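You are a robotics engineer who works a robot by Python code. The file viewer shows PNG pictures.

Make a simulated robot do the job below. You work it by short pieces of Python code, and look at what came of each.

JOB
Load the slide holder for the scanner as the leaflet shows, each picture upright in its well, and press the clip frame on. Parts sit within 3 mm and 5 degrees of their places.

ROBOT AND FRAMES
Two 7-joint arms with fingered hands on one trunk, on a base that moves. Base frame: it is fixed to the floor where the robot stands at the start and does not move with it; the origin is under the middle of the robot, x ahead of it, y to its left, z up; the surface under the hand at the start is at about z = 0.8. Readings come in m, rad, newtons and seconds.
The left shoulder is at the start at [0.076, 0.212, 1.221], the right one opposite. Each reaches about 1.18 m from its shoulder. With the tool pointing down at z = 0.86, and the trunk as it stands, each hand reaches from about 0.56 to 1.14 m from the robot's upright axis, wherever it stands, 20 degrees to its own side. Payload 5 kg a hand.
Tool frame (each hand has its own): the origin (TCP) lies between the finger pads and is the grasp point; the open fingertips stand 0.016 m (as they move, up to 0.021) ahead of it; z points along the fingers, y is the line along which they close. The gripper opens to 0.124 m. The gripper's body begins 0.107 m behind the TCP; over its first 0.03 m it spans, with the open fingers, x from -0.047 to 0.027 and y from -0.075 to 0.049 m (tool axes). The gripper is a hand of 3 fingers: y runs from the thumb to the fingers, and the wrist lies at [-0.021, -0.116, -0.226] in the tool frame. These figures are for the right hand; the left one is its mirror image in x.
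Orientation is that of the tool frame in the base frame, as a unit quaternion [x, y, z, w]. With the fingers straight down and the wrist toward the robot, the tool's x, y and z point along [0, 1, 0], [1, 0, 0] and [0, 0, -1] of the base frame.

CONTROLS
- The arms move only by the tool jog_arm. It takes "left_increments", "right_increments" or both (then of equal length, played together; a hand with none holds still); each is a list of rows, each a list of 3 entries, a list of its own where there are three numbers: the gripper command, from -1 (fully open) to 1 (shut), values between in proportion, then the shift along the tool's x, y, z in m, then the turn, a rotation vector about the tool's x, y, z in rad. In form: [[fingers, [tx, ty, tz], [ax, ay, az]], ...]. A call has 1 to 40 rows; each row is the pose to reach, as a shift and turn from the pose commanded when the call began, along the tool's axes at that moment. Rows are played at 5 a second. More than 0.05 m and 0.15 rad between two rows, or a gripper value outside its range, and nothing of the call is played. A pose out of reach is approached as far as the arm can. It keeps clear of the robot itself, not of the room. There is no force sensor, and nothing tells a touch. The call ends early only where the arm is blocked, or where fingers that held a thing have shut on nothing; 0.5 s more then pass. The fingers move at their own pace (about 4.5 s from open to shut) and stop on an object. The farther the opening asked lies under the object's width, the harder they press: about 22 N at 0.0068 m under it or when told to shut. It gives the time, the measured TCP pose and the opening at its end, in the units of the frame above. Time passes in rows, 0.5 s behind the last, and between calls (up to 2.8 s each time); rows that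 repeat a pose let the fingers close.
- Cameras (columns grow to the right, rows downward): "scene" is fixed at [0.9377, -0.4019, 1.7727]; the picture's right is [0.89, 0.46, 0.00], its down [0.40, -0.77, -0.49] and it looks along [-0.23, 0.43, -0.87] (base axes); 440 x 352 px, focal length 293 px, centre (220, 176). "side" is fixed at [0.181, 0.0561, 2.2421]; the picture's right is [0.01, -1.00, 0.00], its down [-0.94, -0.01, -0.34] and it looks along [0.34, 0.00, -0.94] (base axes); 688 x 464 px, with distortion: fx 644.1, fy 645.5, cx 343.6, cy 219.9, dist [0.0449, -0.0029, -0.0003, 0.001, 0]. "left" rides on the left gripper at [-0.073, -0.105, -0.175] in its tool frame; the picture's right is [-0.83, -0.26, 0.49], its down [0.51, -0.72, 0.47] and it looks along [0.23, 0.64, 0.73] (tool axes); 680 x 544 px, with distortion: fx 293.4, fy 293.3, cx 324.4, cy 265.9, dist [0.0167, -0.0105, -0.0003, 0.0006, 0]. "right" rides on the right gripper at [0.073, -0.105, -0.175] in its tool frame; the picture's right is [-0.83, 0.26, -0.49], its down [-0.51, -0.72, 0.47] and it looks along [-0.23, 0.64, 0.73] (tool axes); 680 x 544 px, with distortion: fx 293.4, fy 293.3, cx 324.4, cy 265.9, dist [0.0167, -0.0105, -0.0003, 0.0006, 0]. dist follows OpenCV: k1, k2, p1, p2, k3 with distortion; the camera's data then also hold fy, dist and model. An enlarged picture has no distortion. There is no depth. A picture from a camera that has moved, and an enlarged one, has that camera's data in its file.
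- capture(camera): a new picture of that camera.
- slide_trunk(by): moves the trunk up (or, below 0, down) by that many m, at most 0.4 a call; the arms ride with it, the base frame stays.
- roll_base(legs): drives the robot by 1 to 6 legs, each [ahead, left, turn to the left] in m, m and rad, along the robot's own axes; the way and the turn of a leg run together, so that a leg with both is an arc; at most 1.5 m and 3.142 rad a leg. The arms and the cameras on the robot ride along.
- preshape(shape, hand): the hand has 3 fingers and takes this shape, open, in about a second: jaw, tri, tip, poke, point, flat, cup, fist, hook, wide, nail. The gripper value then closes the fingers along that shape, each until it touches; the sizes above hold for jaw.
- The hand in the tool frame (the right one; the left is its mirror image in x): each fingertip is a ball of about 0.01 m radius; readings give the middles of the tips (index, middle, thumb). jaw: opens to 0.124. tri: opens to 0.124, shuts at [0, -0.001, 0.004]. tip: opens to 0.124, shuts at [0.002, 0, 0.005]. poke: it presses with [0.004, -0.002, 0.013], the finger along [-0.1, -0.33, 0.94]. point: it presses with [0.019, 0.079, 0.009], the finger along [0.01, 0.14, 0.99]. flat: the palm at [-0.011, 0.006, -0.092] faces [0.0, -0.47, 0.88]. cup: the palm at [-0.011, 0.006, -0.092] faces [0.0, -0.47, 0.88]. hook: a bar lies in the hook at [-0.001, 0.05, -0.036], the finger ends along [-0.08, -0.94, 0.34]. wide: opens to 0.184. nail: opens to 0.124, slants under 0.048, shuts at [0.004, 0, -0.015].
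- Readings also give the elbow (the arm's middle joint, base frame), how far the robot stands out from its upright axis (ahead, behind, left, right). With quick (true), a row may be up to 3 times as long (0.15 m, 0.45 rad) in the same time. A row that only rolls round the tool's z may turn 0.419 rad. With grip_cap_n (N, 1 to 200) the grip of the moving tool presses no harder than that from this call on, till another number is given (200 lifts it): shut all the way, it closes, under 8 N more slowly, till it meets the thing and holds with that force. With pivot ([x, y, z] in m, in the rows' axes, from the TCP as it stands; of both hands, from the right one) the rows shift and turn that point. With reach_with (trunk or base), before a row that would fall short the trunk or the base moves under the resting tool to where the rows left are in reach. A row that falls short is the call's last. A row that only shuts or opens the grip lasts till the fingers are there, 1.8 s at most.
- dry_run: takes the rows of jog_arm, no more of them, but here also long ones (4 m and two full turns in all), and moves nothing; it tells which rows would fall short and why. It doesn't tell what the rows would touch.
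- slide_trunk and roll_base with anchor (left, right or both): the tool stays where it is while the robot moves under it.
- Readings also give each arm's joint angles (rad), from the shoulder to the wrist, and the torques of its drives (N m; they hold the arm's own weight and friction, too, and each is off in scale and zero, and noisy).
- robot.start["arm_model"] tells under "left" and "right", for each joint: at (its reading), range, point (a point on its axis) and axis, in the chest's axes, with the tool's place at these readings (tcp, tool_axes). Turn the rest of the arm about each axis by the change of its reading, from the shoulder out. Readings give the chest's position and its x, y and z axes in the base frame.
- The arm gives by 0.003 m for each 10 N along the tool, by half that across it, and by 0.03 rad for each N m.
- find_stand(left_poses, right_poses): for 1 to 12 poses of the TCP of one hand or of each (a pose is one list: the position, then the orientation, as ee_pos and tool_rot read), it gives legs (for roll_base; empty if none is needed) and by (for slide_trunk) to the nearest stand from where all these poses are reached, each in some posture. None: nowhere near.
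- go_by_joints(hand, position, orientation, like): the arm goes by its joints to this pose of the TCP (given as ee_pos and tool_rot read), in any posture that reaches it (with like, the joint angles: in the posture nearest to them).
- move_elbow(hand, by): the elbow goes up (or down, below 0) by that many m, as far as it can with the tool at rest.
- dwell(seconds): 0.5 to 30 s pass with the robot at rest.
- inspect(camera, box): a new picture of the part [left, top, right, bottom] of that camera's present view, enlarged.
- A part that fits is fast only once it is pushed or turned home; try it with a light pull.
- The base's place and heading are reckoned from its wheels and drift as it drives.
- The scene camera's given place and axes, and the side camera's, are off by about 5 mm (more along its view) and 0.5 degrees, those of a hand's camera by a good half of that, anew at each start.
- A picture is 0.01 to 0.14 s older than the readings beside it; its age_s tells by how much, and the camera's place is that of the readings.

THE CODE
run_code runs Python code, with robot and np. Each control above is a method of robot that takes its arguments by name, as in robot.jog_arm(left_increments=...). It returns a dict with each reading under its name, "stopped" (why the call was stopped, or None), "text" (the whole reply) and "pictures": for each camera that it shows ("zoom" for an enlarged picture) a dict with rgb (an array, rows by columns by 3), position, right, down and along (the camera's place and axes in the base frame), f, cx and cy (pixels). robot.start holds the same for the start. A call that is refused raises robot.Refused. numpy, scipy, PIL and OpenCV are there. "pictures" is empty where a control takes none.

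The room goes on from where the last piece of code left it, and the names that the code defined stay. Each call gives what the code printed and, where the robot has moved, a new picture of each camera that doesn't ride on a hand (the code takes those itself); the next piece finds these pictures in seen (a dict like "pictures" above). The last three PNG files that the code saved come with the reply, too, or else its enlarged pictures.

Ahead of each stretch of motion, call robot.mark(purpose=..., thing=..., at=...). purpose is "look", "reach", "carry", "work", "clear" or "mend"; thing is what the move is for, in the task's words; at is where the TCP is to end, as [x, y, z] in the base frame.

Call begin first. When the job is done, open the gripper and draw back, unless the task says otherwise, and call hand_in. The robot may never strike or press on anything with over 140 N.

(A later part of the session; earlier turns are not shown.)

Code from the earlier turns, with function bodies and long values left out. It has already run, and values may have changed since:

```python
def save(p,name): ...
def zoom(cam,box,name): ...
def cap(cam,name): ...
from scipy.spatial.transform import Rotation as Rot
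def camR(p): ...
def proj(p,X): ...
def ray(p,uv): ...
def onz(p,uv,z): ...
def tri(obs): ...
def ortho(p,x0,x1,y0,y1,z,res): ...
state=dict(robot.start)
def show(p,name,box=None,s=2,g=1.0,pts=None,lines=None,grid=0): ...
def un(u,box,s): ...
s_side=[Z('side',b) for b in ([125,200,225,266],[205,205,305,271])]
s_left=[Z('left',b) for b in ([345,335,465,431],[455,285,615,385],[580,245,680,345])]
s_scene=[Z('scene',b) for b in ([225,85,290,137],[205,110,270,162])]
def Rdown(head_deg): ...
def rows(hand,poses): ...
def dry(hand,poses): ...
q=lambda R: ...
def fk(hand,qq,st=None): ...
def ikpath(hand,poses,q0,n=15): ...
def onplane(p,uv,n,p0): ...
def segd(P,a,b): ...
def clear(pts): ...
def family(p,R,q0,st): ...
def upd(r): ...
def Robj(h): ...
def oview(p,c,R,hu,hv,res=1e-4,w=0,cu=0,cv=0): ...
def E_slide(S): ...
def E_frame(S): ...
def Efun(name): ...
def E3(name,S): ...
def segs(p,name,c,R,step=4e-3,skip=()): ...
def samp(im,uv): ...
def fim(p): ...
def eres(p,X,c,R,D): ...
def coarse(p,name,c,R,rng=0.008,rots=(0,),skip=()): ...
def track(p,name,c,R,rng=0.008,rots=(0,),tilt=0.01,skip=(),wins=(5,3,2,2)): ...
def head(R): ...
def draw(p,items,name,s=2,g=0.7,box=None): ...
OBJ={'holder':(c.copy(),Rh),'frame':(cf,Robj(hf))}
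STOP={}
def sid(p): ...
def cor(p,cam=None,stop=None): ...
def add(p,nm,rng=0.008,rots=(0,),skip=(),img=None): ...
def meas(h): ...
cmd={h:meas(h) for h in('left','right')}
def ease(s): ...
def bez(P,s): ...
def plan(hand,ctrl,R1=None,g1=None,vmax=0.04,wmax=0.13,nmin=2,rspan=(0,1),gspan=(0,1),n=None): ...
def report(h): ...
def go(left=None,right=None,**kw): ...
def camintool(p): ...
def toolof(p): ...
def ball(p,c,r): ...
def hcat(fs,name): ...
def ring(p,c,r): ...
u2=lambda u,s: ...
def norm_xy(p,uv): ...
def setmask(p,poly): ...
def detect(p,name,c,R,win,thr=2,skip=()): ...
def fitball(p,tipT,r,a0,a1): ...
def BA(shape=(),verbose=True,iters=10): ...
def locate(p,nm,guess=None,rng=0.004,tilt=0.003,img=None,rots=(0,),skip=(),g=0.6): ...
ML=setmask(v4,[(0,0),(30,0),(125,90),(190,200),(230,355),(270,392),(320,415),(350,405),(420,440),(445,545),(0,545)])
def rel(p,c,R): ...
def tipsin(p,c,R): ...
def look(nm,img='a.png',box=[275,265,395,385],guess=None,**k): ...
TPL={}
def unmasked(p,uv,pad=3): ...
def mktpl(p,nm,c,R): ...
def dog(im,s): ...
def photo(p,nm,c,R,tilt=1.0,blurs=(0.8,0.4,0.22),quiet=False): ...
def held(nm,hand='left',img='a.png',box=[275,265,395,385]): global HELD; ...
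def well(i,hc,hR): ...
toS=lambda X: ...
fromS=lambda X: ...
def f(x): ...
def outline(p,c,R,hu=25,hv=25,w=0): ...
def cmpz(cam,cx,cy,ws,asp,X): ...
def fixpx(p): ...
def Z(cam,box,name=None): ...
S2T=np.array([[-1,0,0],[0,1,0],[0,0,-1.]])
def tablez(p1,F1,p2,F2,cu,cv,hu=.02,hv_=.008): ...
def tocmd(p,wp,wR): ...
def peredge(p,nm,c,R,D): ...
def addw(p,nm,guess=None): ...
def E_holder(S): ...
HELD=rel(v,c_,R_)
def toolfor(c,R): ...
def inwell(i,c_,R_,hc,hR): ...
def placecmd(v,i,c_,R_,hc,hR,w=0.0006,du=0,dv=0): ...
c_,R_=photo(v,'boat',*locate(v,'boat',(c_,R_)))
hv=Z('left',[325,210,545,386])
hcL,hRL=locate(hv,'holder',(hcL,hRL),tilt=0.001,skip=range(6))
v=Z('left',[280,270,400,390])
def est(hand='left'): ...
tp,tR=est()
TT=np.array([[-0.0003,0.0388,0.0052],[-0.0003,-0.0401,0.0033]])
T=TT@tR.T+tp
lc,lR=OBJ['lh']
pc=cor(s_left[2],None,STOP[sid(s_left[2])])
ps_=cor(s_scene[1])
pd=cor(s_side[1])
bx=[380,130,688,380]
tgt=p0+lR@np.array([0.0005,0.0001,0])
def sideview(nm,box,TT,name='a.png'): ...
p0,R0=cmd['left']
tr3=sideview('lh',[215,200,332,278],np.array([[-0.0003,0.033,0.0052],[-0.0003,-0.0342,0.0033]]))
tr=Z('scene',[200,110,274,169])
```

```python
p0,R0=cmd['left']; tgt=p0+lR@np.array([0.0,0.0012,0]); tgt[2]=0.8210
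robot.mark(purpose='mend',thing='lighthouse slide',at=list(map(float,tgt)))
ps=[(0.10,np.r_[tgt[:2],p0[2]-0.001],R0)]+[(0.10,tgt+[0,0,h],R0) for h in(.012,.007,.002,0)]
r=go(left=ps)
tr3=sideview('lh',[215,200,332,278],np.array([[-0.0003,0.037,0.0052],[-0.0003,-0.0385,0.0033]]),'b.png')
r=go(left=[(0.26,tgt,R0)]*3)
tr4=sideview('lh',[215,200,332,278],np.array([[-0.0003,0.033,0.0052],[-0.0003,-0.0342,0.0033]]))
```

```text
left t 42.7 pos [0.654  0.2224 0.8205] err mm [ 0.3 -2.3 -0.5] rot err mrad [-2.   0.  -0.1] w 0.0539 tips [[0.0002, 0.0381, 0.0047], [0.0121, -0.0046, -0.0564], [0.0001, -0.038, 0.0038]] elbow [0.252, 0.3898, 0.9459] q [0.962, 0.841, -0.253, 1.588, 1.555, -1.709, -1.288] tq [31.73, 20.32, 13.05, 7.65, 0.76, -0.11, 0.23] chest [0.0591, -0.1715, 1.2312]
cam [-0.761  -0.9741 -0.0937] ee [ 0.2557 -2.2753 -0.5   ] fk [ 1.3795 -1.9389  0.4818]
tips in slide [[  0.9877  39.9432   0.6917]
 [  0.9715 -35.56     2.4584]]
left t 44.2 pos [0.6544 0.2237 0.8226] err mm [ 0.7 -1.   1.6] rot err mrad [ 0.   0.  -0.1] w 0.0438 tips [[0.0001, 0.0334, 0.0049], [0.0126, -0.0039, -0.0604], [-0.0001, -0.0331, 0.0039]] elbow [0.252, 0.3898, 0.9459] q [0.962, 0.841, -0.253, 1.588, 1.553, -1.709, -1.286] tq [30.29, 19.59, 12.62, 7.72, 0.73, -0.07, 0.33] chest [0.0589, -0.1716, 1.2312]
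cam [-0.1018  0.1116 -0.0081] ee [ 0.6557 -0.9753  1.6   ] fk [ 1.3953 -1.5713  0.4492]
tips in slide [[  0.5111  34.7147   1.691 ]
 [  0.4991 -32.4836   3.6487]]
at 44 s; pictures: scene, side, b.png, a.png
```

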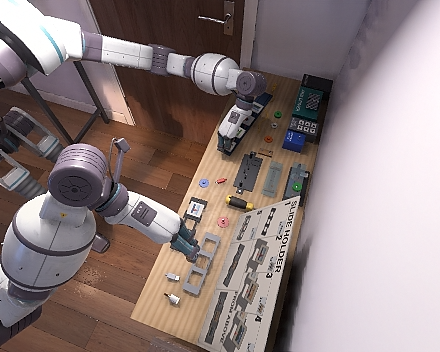

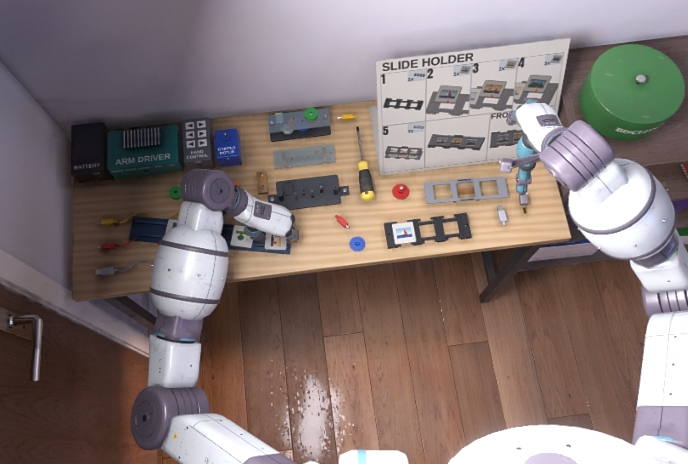

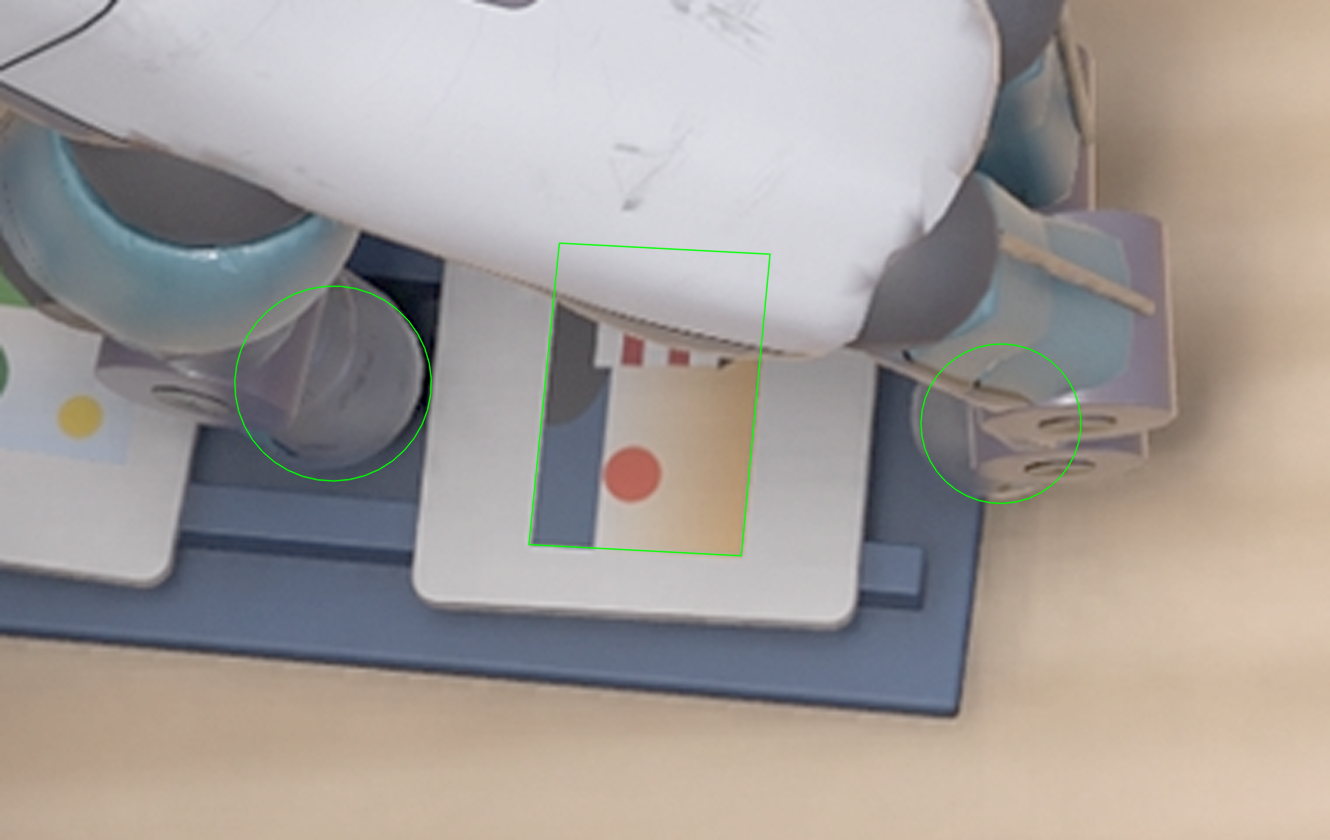

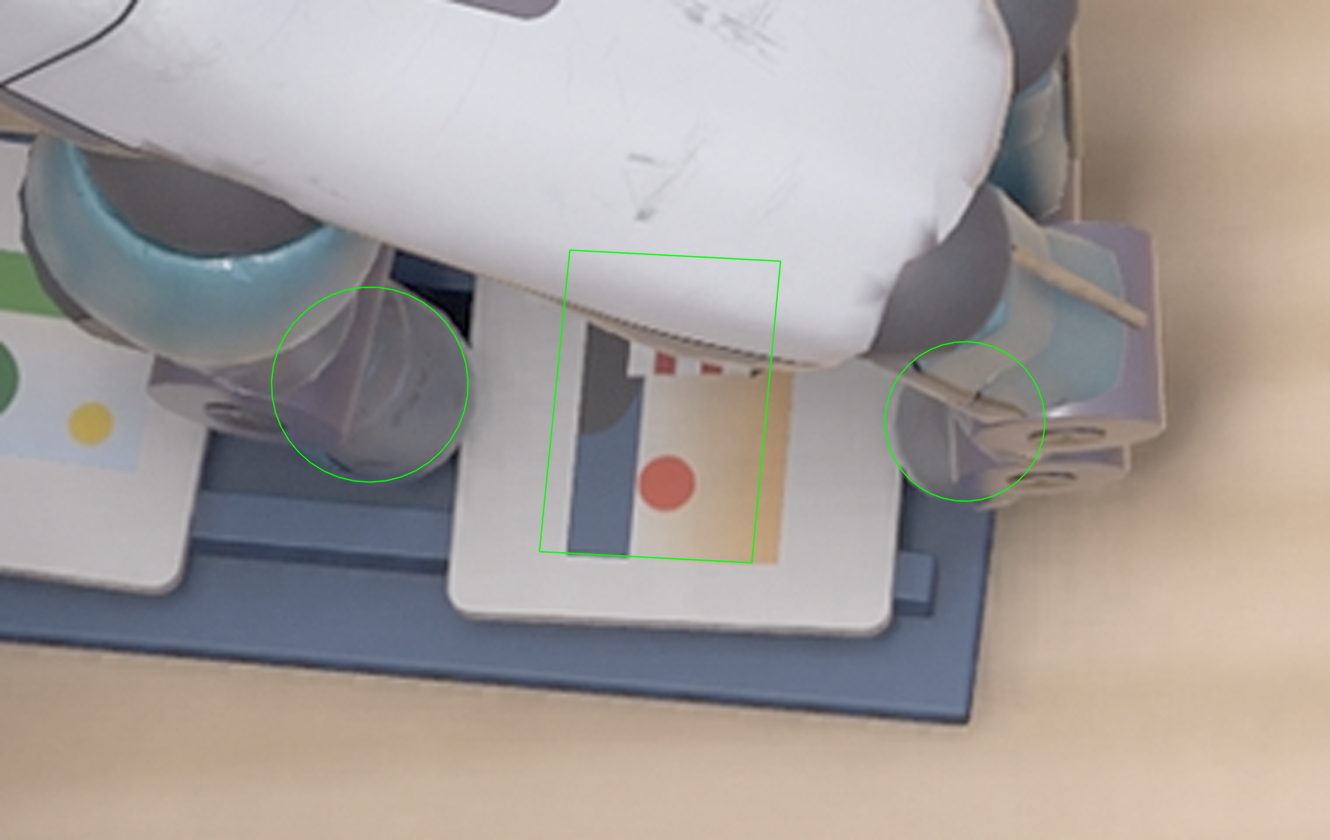

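```python
p0,R0=cmd['left']
robot.mark(purpose='carry',thing='lighthouse slide',at=[0.683,-0.131,0.817])
r=go(left=[(0.26,p0+[0,0,h],R0) for h in(.002,.007,.014)])
tr3=sideview('lh',[215,200,332,278],np.array([[-0.0003,0.033,0.0052],[-0.0003,-0.0342,0.0033]]))
tr=Z('scene',[200,110,274,169]); show(tr,'b.png',[40,80,300,320],s=3.5,g=.6)
```

```text
left t 45.3 pos [0.6559 0.224  0.8352] err mm [ 2.2 -0.7  0.2] rot err mrad [-2.   0.  -0.1] w 0.046 tips [[0.0001, 0.0334, 0.0049], [0.0121, -0.0038, -0.062], [-0.0001, -0.0331, 0.0039]] elbow [0.2559, 0.3948, 0.947] q [0.976, 0.846, -0.248, 1.597, 1.564, -1.723, -1.271] tq [31.74, 19.7, 12.94, 7.73, 1.07, -0.18, 0.37] chest [0.0591, -0.1715, 1.2312]
cam [ 0.2439 -0.7628 -1.1214] ee [ 2.1557 -0.6753  0.2   ] fk [ 2.2243 -1.2319  0.3698]
tips in slide [[ -0.4278  34.9732  14.5106]
 [ -0.4378 -32.2295  16.3125]]
at 45 s; pictures: scene, side, a.png, b.png
```

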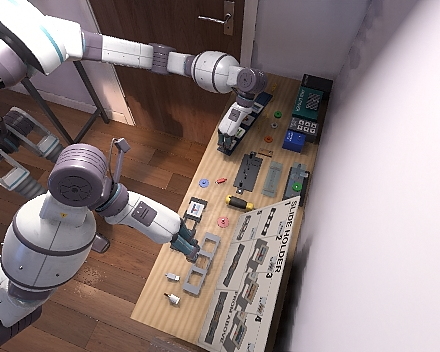

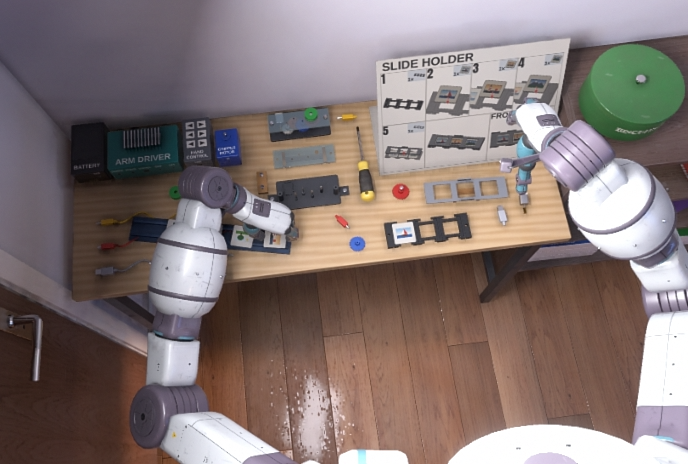

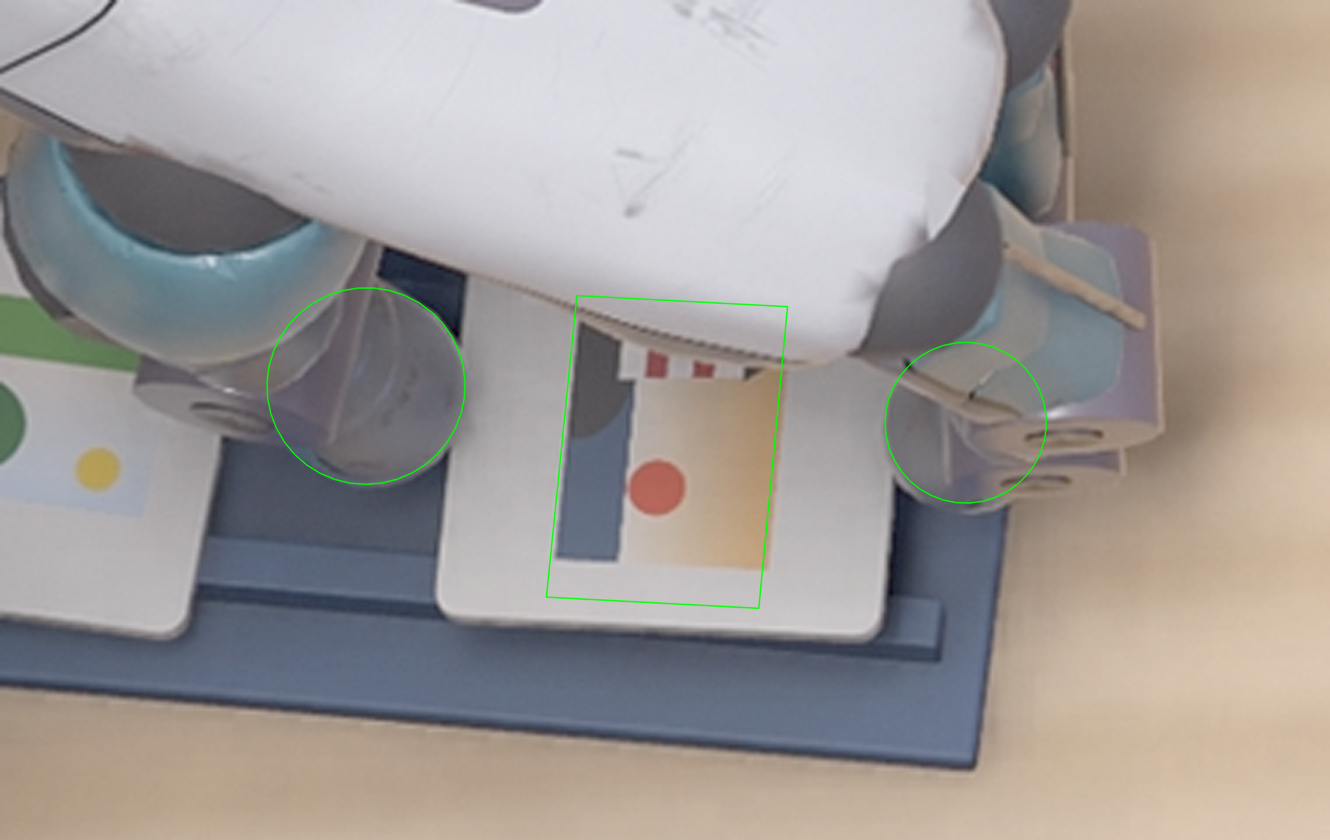

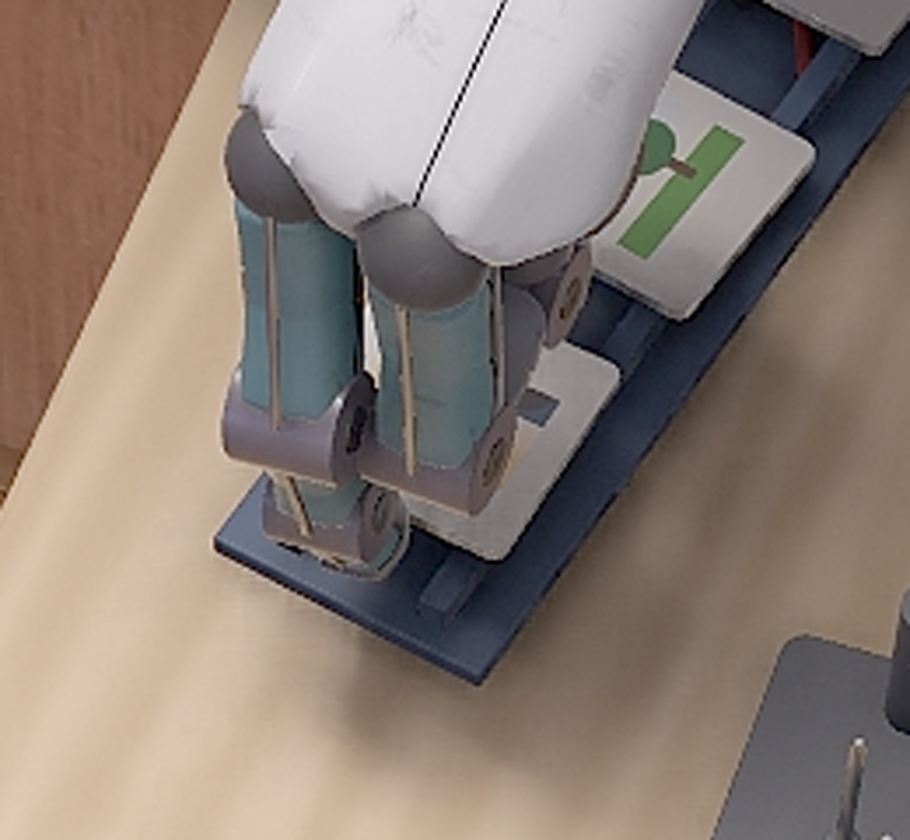

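```python
cT,RT=locate(s_left[2],'lh',tilt=0.0005); mktpl(s_left[2],'lh',cT,RT)
hc=np.array([0.6823,-0.1312,0.8088]); hR=Robj(8.3)
def carry(i,nm):
    global HELD,v,c_,R_,hv,hcL,hRL
    tgt=well(i,hc,hR)+hR@np.array([0.0,-0.0014,0]); tgt[2]=0.825; p0=cmd['left'][0]
    ps=plan('left',[p0+[0,-0.02,0.018],tgt+[0,0.012,0.035],tgt],Rdown(head(hR)),vmax=0.04,rspan=(0,0.92))
    print(len(ps),min(p[2] for g,p,R in ps if p[1]>tgt[1]+0.004)); d=dry('left',ps)
    assert 'every row is in reach' in d['text']
    r=go(left=ps)
    HELD=(np.array([0.0,0.0012,0.0072]),S2T)
    v,c_,R_=held(nm)
    hv=Z('left',[325,200,545,376]); hv['mask']=ML; hcL,hRL=locate(hv,'holder',(hc,hR),tilt=0.001,img='b.png',skip=range(6*(i+1))); inwell(i,c_,R_,hcL,hRL)
carry(1,'lh')
```

```text
left lh [0.6547 0.2276 0.814 ] head -92.53 normal [-0.0001 -0.0001] 39 0.17
23 0.8326280041786264
every row is in reach
left fingertips at the last pose, as now bent (base frame): [[0.715, -0.127, 0.82], [0.676, -0.121, 0.887], [0.649, -0.137, 0.821]]
left t 50.3 pos [ 0.6809 -0.1324  0.8257] err mm [-0.  -1.   0.7] rot err mrad [ 0.2 -2.8 -0.4] w 0.0448 tips [[0.0001, 0.0334, 0.0049], [0.0125, -0.005, -0.0586], [-0.0001, -0.0331, 0.0039]] elbow [0.302, 0.1356, 0.8092] q [0.935, 0.244, -0.597, 2.04, 0.01, -1.784, 0.749] tq [31.24, -2.56, 7.58, 10.41, -0.86, 0.84, 0.27] chest [0.0591, -0.1715, 1.2312]
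photo left lh [ 0.6831 -0.132   0.8181] head 8.55 normal [-0.0093 -0.0021] rms 14.13
  tcp in obj mm [ 0.54 -1.62  8.1 ] tips [[0.6, 31.7, 3.0], [-12.1, -6.2, 66.7], [0.5, -34.7, 4.4]] yaw diff -0.32
left holder [ 0.6829 -0.1323  0.8102] head 8.29 normal [-0.0003  0.    ] 62 0.17
slide in well [-0.2887  0.1846  7.9392] [0.5279 0.0454 0.2535]
at 50 s; pictures: scene, side, a.png, b.png
```

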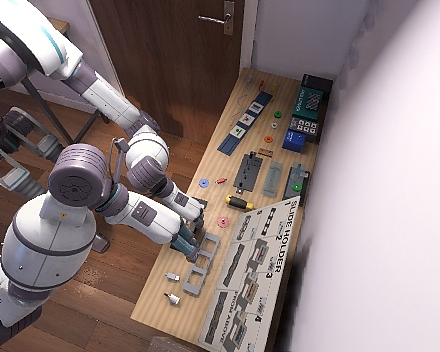

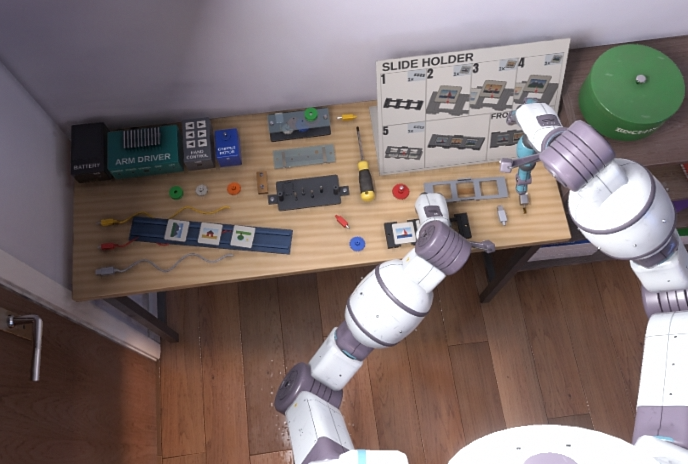

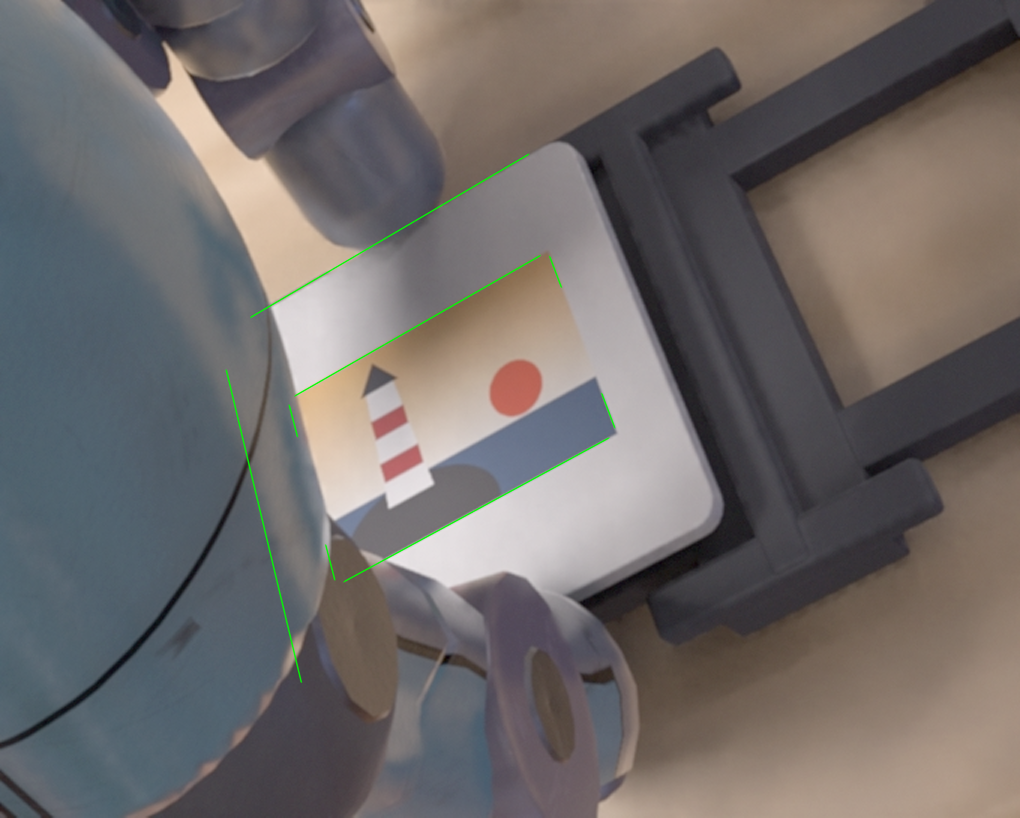

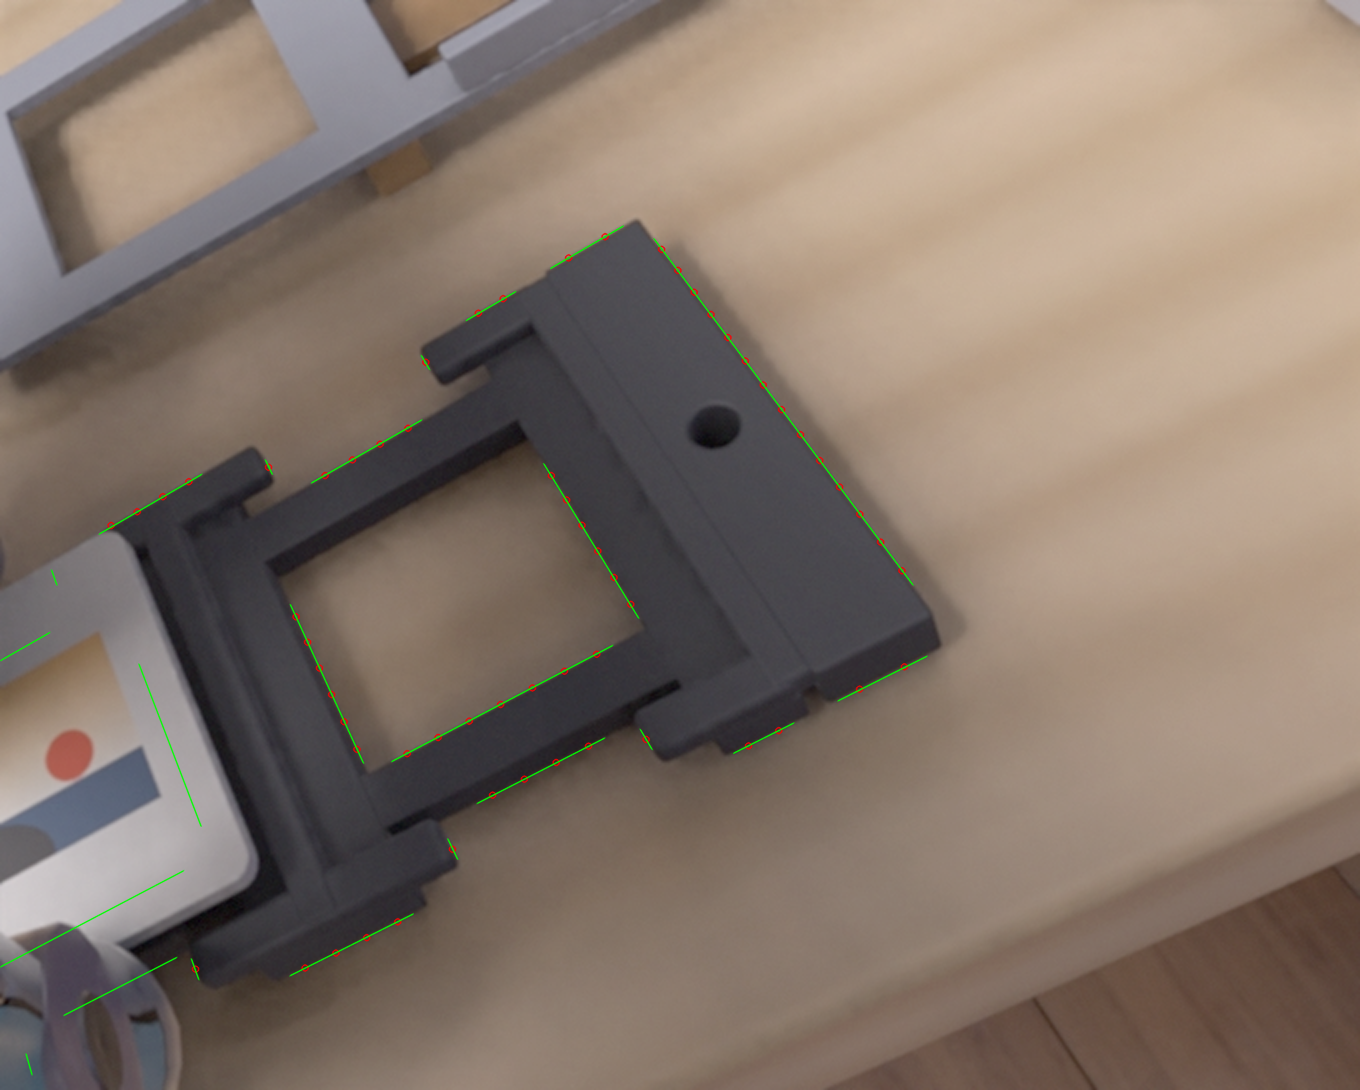

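```python
keep=TPL['lh']; mktpl(s_side[1],'lh',*locate(s_side[1],'lh',tilt=.0005)); c2_,R2_=photo(v,'lh',c_,R_); inwell(1,c2_,R2_,hcL,hRL); TPL['lh']=keep
c_=(c_+c2_)/2
def lower(i,nm,w=0.0008):
    global v,c_,R_,hv,hcL,hRL
    tgt,Rc=placecmd(v,i,c_,R_,hcL,hRL,w=w); p0,R0=cmd['left']
    r=go(left=[(0.26,np.r_[tgt[:2],p0[2]+(tgt[2]-p0[2])*a],Rc) for a in(.15,.5,.85,1)])
    v,c_,R_=held(nm)
    hv=Z('left',[325,200,545,376]); hv['mask']=ML; hcL,hRL=locate(hv,'holder',(hcL,hRL),tilt=0.001,skip=range(6*(i+1))); inwell(i,c_,R_,hcL,hRL)
if np.linalg.norm(c_-c2_)<0.0006: lower(1,'lh')
```

```text
side lh [0.6537 0.2257 0.8166] head -92.50 normal [ 0. -0.] 40 0.08
photo left lh [ 0.6832 -0.132   0.818 ] head 8.58 normal [-0.012  -0.0058] rms 8.78
slide in well [-0.2728  0.28    7.7849] [0.7101 0.2326 0.2916]
left t 51.3 pos [ 0.6826 -0.1327  0.8177] err mm [ 1.9 -1.  -0.2] rot err mrad [ 0.2 -2.8  4. ] w 0.0448 tips [[0.0001, 0.0334, 0.0049], [0.0125, -0.005, -0.0586], [-0.0001, -0.0331, 0.0039]] elbow [0.2966, 0.1368, 0.8083] q [0.927, 0.246, -0.599, 2.035, 0.005, -1.772, 0.75] tq [30.86, -2.53, 6.81, 11.17, -0.85, 0.7, 0.26] chest [0.0591, -0.1715, 1.2312]
photo left lh [ 0.6823 -0.131   0.8097] head 8.36 normal [-0.0034 -0.029 ] rms 13.87
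  tcp in obj mm [ 0.37 -1.77  8.11] tips [[0.5, 31.6, 3.0], [-13.7, -6.5, 66.4], [0.5, -34.9, 4.4]] yaw diff -0.13
left holder [ 0.6823 -0.1312  0.8085] head 8.25 normal [-0.0003  0.    ] 62 0.13
slide in well [-0.1833 -0.0568  1.1408] [0.4167 1.6202 0.1184]
at 51 s; pictures: scene, side, a.png
```

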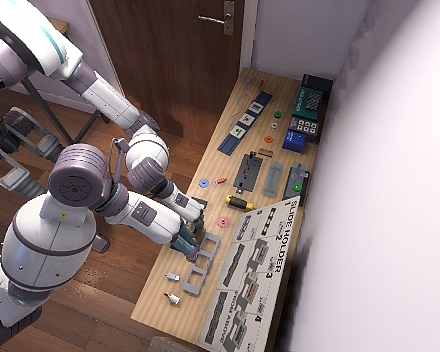

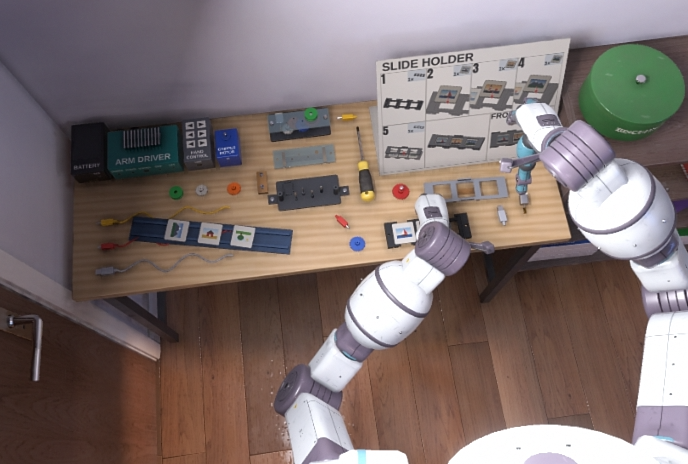

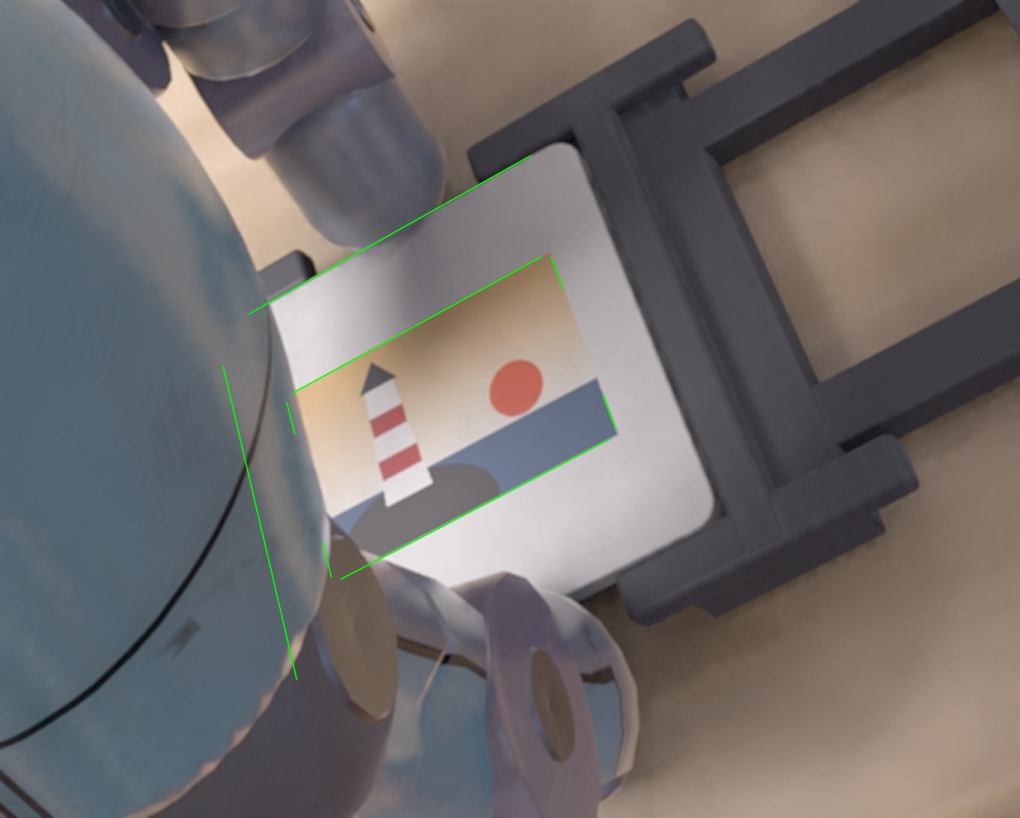

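```python
def release(i,nm,thing):
    global v,c_,R_,hv,hcL,hRL
    p0,R0=cmd['left']
    robot.mark(purpose='clear',thing=thing,at=list(map(float,p0+[0,0,0.025])))
    r=go(left=[(0.08,p0,R0),(0.08,p0+[0,0,0.004],R0),(0.08,p0+[0,0,0.014],R0),(0.08,p0+[0,0,0.025],R0)])
    v=Z('left',[285,275,405,395]); v['mask']=ML; c_,R_=photo(v,nm,*locate(v,nm,(c_,Robj(head(R_)))))
    hv=Z('left',[285,230,505,406]); hv['mask']=ML; hcL,hRL=locate(hv,'holder',(hcL,hRL),tilt=0.001,skip=range(6*(i+1))); inwell(i,c_,R_,hcL,hRL); show(v,'a.png',s=1.5,g=.6)
    return abs((c_-hcL)@hRL[:,2])<0.0012
ok=release(1,'lh','lighthouse slide')
ms=Z('side',[115,195,232,273]); mc,mR=locate(ms,'mnt',tilt=.0005); print(onz(cor(ms),proj(cor(ms),mc),OBJ['mnt'][0][2]),OBJ['mnt'][0])
ms2=Z('scene',[220,85,294,144]); mc2,mR2=locate(ms2,'mnt',tilt=.0005); print(tri([(cor(ms),proj(cor(ms),mc)),(cor(ms2),proj(cor(ms2),mc2))]))
o=ikpath('left',[(OBJ['mnt'][0]+[0,0,.006],Rdown(-96.5))],state['left_joint angles']); print(clear(fk('left',o[0])[2])); family(OBJ['mnt'][0]+[0,0,.006],Rdown(-96.5),o[0],state)
```

```text
left t 53.4 pos [ 0.681  -0.1334  0.8428] err mm [ 0.3 -1.7 -0.1] rot err mrad [ 0.2 -2.8  4. ] w 0.057 tips [[0.0004, 0.0374, 0.0047], [0.0124, -0.0048, -0.0575], [0.0, -0.0393, 0.0046]] elbow [0.3127, 0.1321, 0.8134] q [0.955, 0.234, -0.588, 2.056, 0.016, -1.82, 0.738] tq [31.45, -3.74, 7.14, 9.86, -0.94, 0.66, 0.19] chest [0.0591, -0.1715, 1.2312]
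left lh [ 0.6818 -0.1314  0.8096] head 8.34 normal [ 0.0042 -0.0018] 32 0.32
photo left lh [ 0.6819 -0.1314  0.8095] head 8.32 normal [ 0.0004 -0.0014] rms 13.10
left holder [ 0.6821 -0.1315  0.8089] head 8.31 normal [-0.0004 -0.0003] 66 0.18
slide in well [-0.1314 -0.1931  0.6154] [-0.0358  0.0645  0.0101]
side mnt [0.6734 0.456  0.8144] head -96.47 normal [-0. -0.] 40 0.07
[[0.6733 0.4559 0.8148]] [0.6732 0.4567 0.8148]
scene mnt [0.673  0.4568 0.8139] head -96.58 normal [0. 0.] 40 0.07
(array([0.6733, 0.4559, 0.8149]), [np.float64(1.3677165705491151e-05), np.float64(1.3677165705597708e-05)])
tcp [0.6732 0.4567 0.8208] q [ 1.19  0.91 -0.25  1.    1.48 -1.93 -1.83] elbow [0.295 0.412 1.011] wrist [0.707 0.569 1.046] err 0.0001
(np.float64(0.06021016396151142), np.float64(0.07281116908810094))
   [ 1.17  0.87 -0.17  1.    1.41 -1.97 -1.84] [0.3 0.4 1. ] [0.06 0.08]
   [ 1.26  1.02 -0.54  1.    1.7  -1.8  -1.83] [0.28 0.44 1.05] [0.06  0.058]
   [ 1.45  1.11 -0.96  1.    1.94 -1.66 -1.87] [0.28 0.46 1.1 ] [0.06  0.054]
   [ 1.73  1.16 -1.45  1.    2.18 -1.54 -1.93] [0.29 0.46 1.15] [0.06  0.066]
at 53 s; pictures: scene, side, a.png
```

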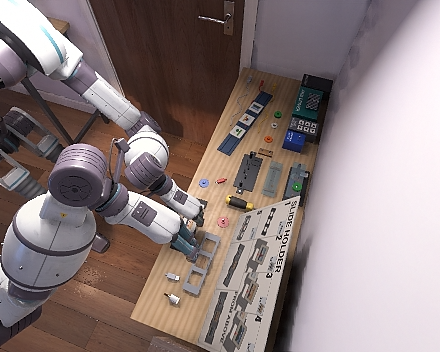

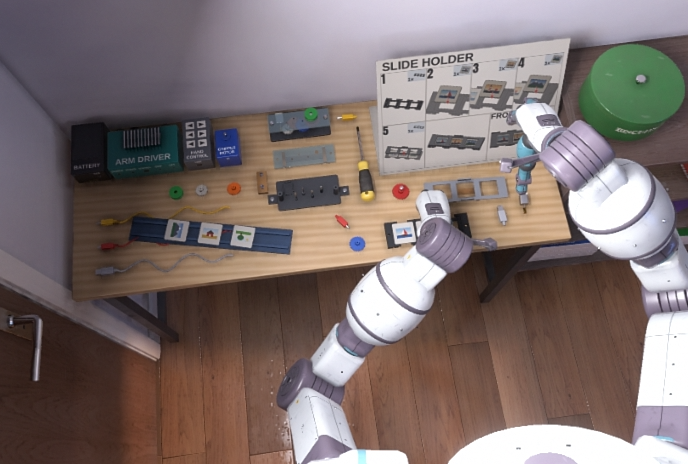

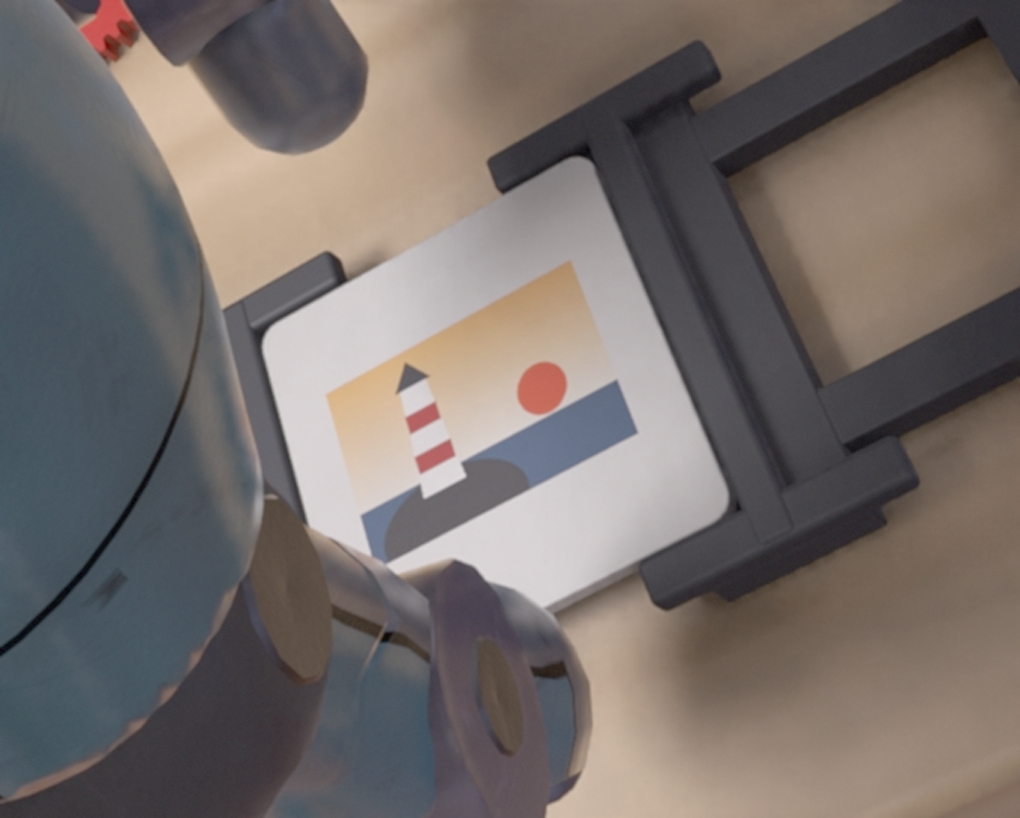

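```python
OBJ['mnt']=(np.array([0.6733,0.4559,0.8149]),Robj(-96.5)); mc,mR=OBJ['mnt']
tgt=mc+mR@np.array([0.0003,-0.0015,0]); tgt[2]=0.837; p0=cmd['left'][0]
ps=plan('left',[p0+[0,0.04,0.04],tgt+[0,-0.01,0.05],tgt],Rdown(head(mR)),vmax=0.045,rspan=(0,0.95))
print(len(ps)); d=dry('left',ps)
assert ok and 'every row is in reach' in d['text']
robot.mark(purpose='reach',thing='mountain slide',at=[float(tgt[0]),float(tgt[1]),0.821])
r=go(left=ps)
TO=np.array([[0,0.0378,0.0050],[0,-0.0390,0.0038]])
tr3=sideview('mnt',[115,190,232,268],TO)
tp,tR=est(); T=TO@tR.T+tp
tr=Z('scene',[220,75,294,134]); show(tr,'b.png',[90,60,330,280],s=4,g=.6,lines=[ball(cor(tr),T[0],.009),ball(cor(tr),T[1],.011),outline(cor(tr),mc,mR,18,12)]); cap('left','c.png')
```

```text
29
every row is in reach
left fingertips at the last pose, as now bent (base frame): [[0.67, 0.419, 0.832], [0.687, 0.46, 0.894], [0.679, 0.496, 0.833]]
left t 59.6 pos [0.6752 0.4566 0.8367] err mm [ 2.  -0.8 -0.3] rot err mrad [-3.9  2.2  1.3] w 0.057 tips [[0.0004, 0.0374, 0.0047], [0.0124, -0.0048, -0.0575], [0.0, -0.0393, 0.0046]] elbow [0.2897, 0.4305, 1.0437] q [1.253, 0.993, -0.452, 1.011, 1.648, -1.852, -1.808] tq [33.32, 23.67, 12.78, 7.03, 0.79, -0.82, 0.36] chest [0.058, -0.1707, 1.2312]
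cam [-0.5906 -0.7798  0.6579] ee [ 2.0283 -0.8243 -0.3   ] fk [ 1.0983 -0.4312  0.5442]
tips in slide [[ -0.5758  37.0298  17.3887]
 [ -0.4289 -39.7732  18.3657]]
cam [-0.5906 -0.7798  0.6579] ee [ 2.0283 -0.8243 -0.3   ] fk [ 1.0983 -0.4312  0.5442]
at 60 s; pictures: scene, side, a.png, b.png, c.png
```

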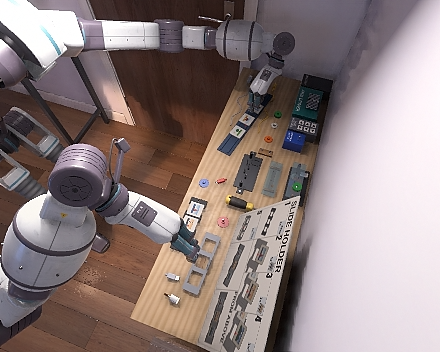

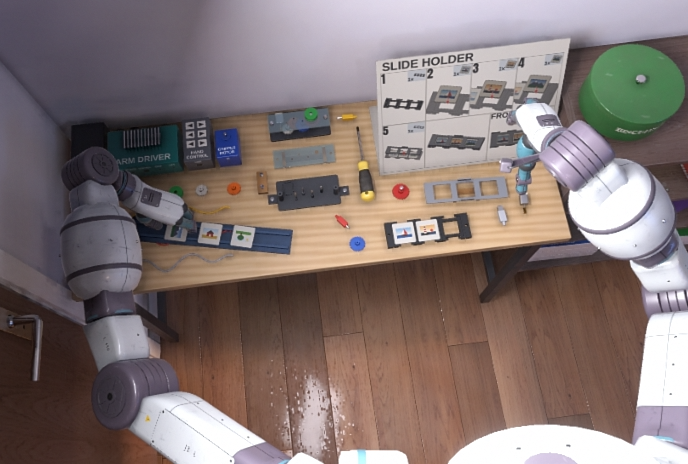

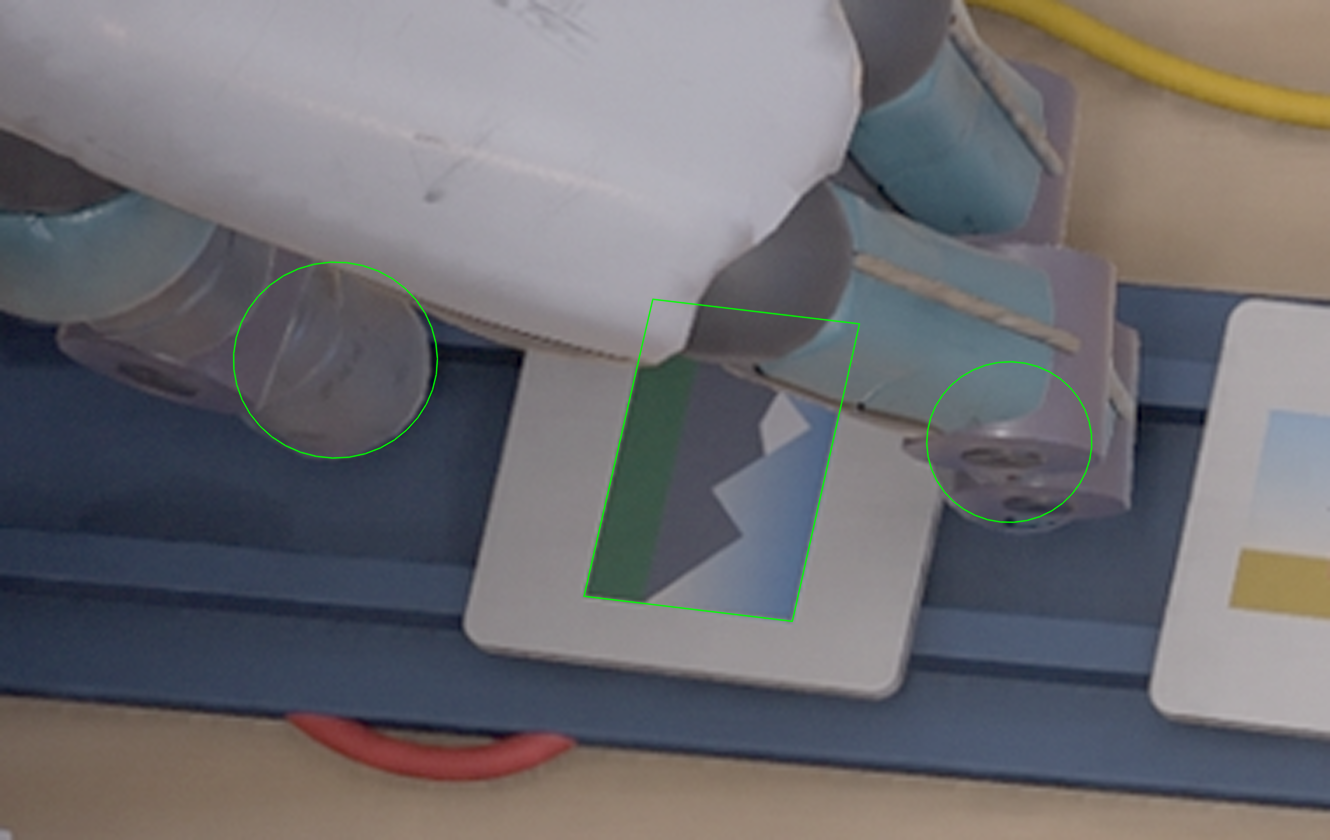

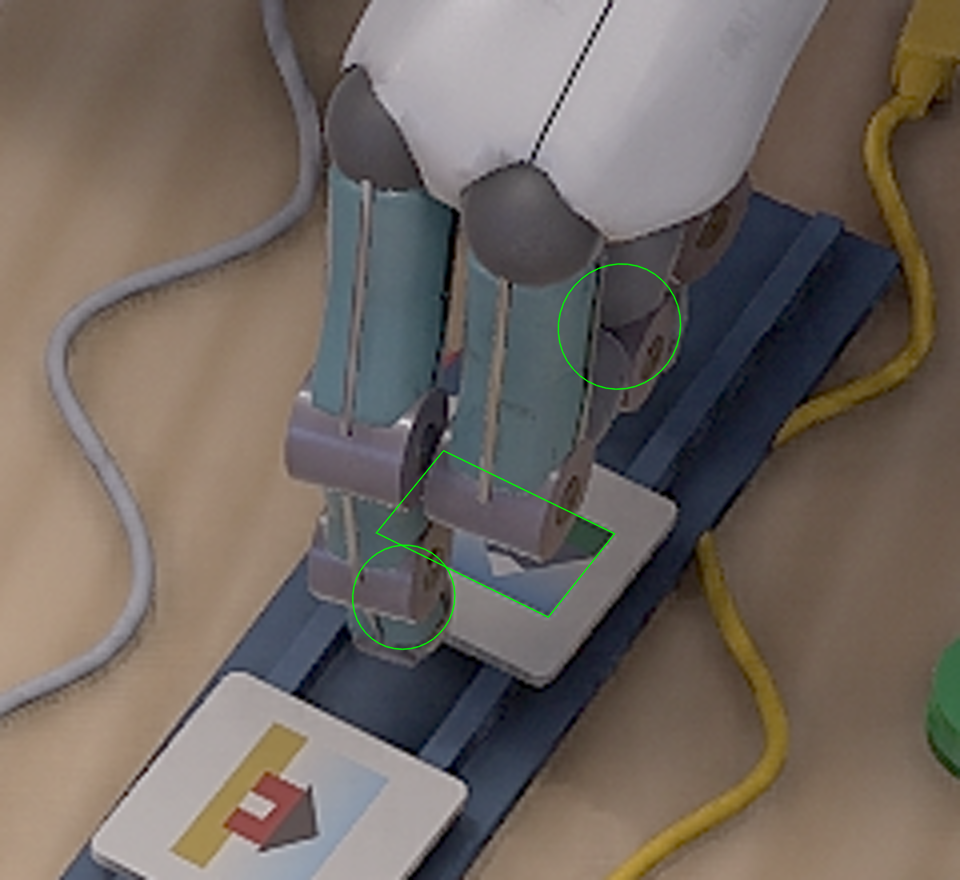

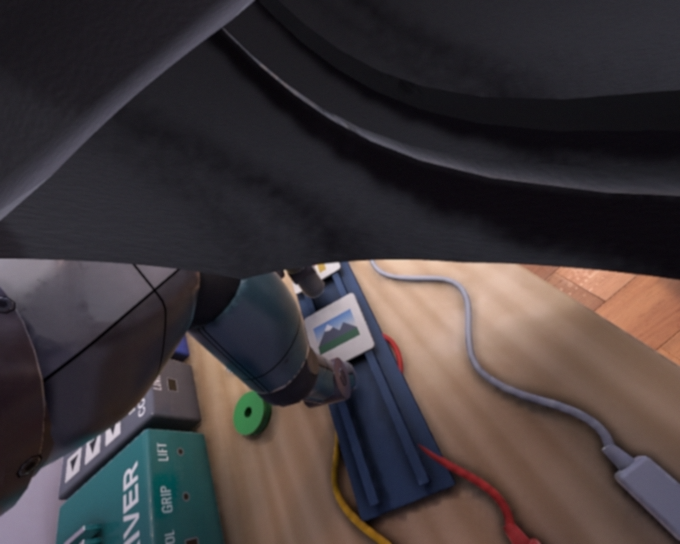

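```python
v,c_,R_,cur=look('mnt',img=None,box=[280,270,400,390]); c_,R_=photo(v,'mnt',c_,R_,tilt=0.002); cur=tipsin(v,c_,R_)
mktpl(v,'mnt',c_,R_)
p0,R0=cmd['left']; tgt=p0+R_@(np.array([-0.0004,-0.0012,0.0072])-cur); print(tgt)
assert abs(tgt[2]-0.8207)<0.0012 and np.linalg.norm((tgt-p0)[:2])<0.003
r=go(left=plan('left',[tgt+[0,0,0.008],tgt],n=5))
v=Z('left',[275,265,395,385]); v['mask']=ML; c_,R_=photo(v,'mnt',c_,R_); cur=tipsin(v,c_,R_)
assert abs(cur[0])<0.0016 and cur[2]<0.0082
r=go(left=[(0.26,tgt,R0)]*3)
HELD=rel(v,c_,R_); v,c_,R_=held('mnt')
tr4=sideview('mnt',[115,190,232,268],np.array([[0,0.033,0.005],[0,-0.0336,0.0038]]),'b.png')
```

```text
left mnt [0.672  0.455  0.8148] head -96.61 normal [-0.0017 -0.0019] 28 0.13
  tcp in obj mm [-0.47 -1.7  22.88] tips [[-1.0, 35.7, 18.3], [-12.9, -6.8, 80.4], [-0.3, -41.0, 18.1]] yaw diff 0.25
photo left mnt [0.6719 0.4553 0.8152] head -96.58 normal [-0.0016  0.0004] rms 11.77
  tcp in obj mm [-0.56 -1.45 22.51] tips [[-1.1, 36.0, 17.9], [-13.0, -6.4, 80.0], [-0.4, -40.7, 17.8]] yaw diff 0.22
[0.673  0.4572 0.8217]
left t 60.8 pos [0.6743 0.4579 0.8222] err mm [1.3 0.7 0.5] rot err mrad [-4.1 -1.8  3.3] w 0.057 tips [[0.0004, 0.0374, 0.0047], [0.0124, -0.0048, -0.0575], [0.0, -0.0393, 0.0046]] elbow [0.2874, 0.4279, 1.0397] q [1.241, 0.983, -0.452, 0.995, 1.639, -1.838, -1.827] tq [33.43, 24.52, 11.98, 6.33, 0.87, -0.72, 0.47] chest [0.0579, -0.1706, 1.2312]
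photo left mnt [0.6721 0.457  0.815 ] head -96.48 normal [0.0004 0.0001] rms 3.89
  tcp in obj mm [-0.62 -1.76  7.52] tips [[-1.2, 35.6, 2.9], [-13.0, -6.7, 65.0], [-0.5, -41.1, 2.9]] yaw diff 0.26
left t 62.5 pos [0.6742 0.4578 0.8226] err mm [1.2 0.6 0.9] rot err mrad [-2.1 -1.9  3.3] w 0.0443 tips [[0.0001, 0.032, 0.0048], [0.0134, -0.0051, -0.0622], [-0.0001, -0.0343, 0.0035]] elbow [0.2874, 0.4279, 1.0397] q [1.241, 0.983, -0.452, 0.997, 1.639, -1.838, -1.827] tq [32.94, 23.37, 11.83, 5.76, 0.55, -0.56, 0.19] chest [0.0577, -0.1708, 1.2312]
photo left mnt [0.6726 0.4567 0.814 ] head -94.57 normal [-0.0624 -0.1807] rms 24.41
  tcp in obj mm [-0.49 -3.52  8.52] tips [[0.3, 28.8, 9.8], [-16.9, -19.7, 68.1], [-0.9, -36.6, -1.3]] yaw diff -1.65
cam [-0.1886  1.4169  1.3172] ee [1.1914 0.6142 0.9055] fk [ 1.2898 -0.7483  1.2964]
tips in slide [[ -0.0911  30.6954   2.9456]
 [  0.1845 -35.9055   4.0653]]
at 62 s; pictures: scene, side, a.png, b.png
```

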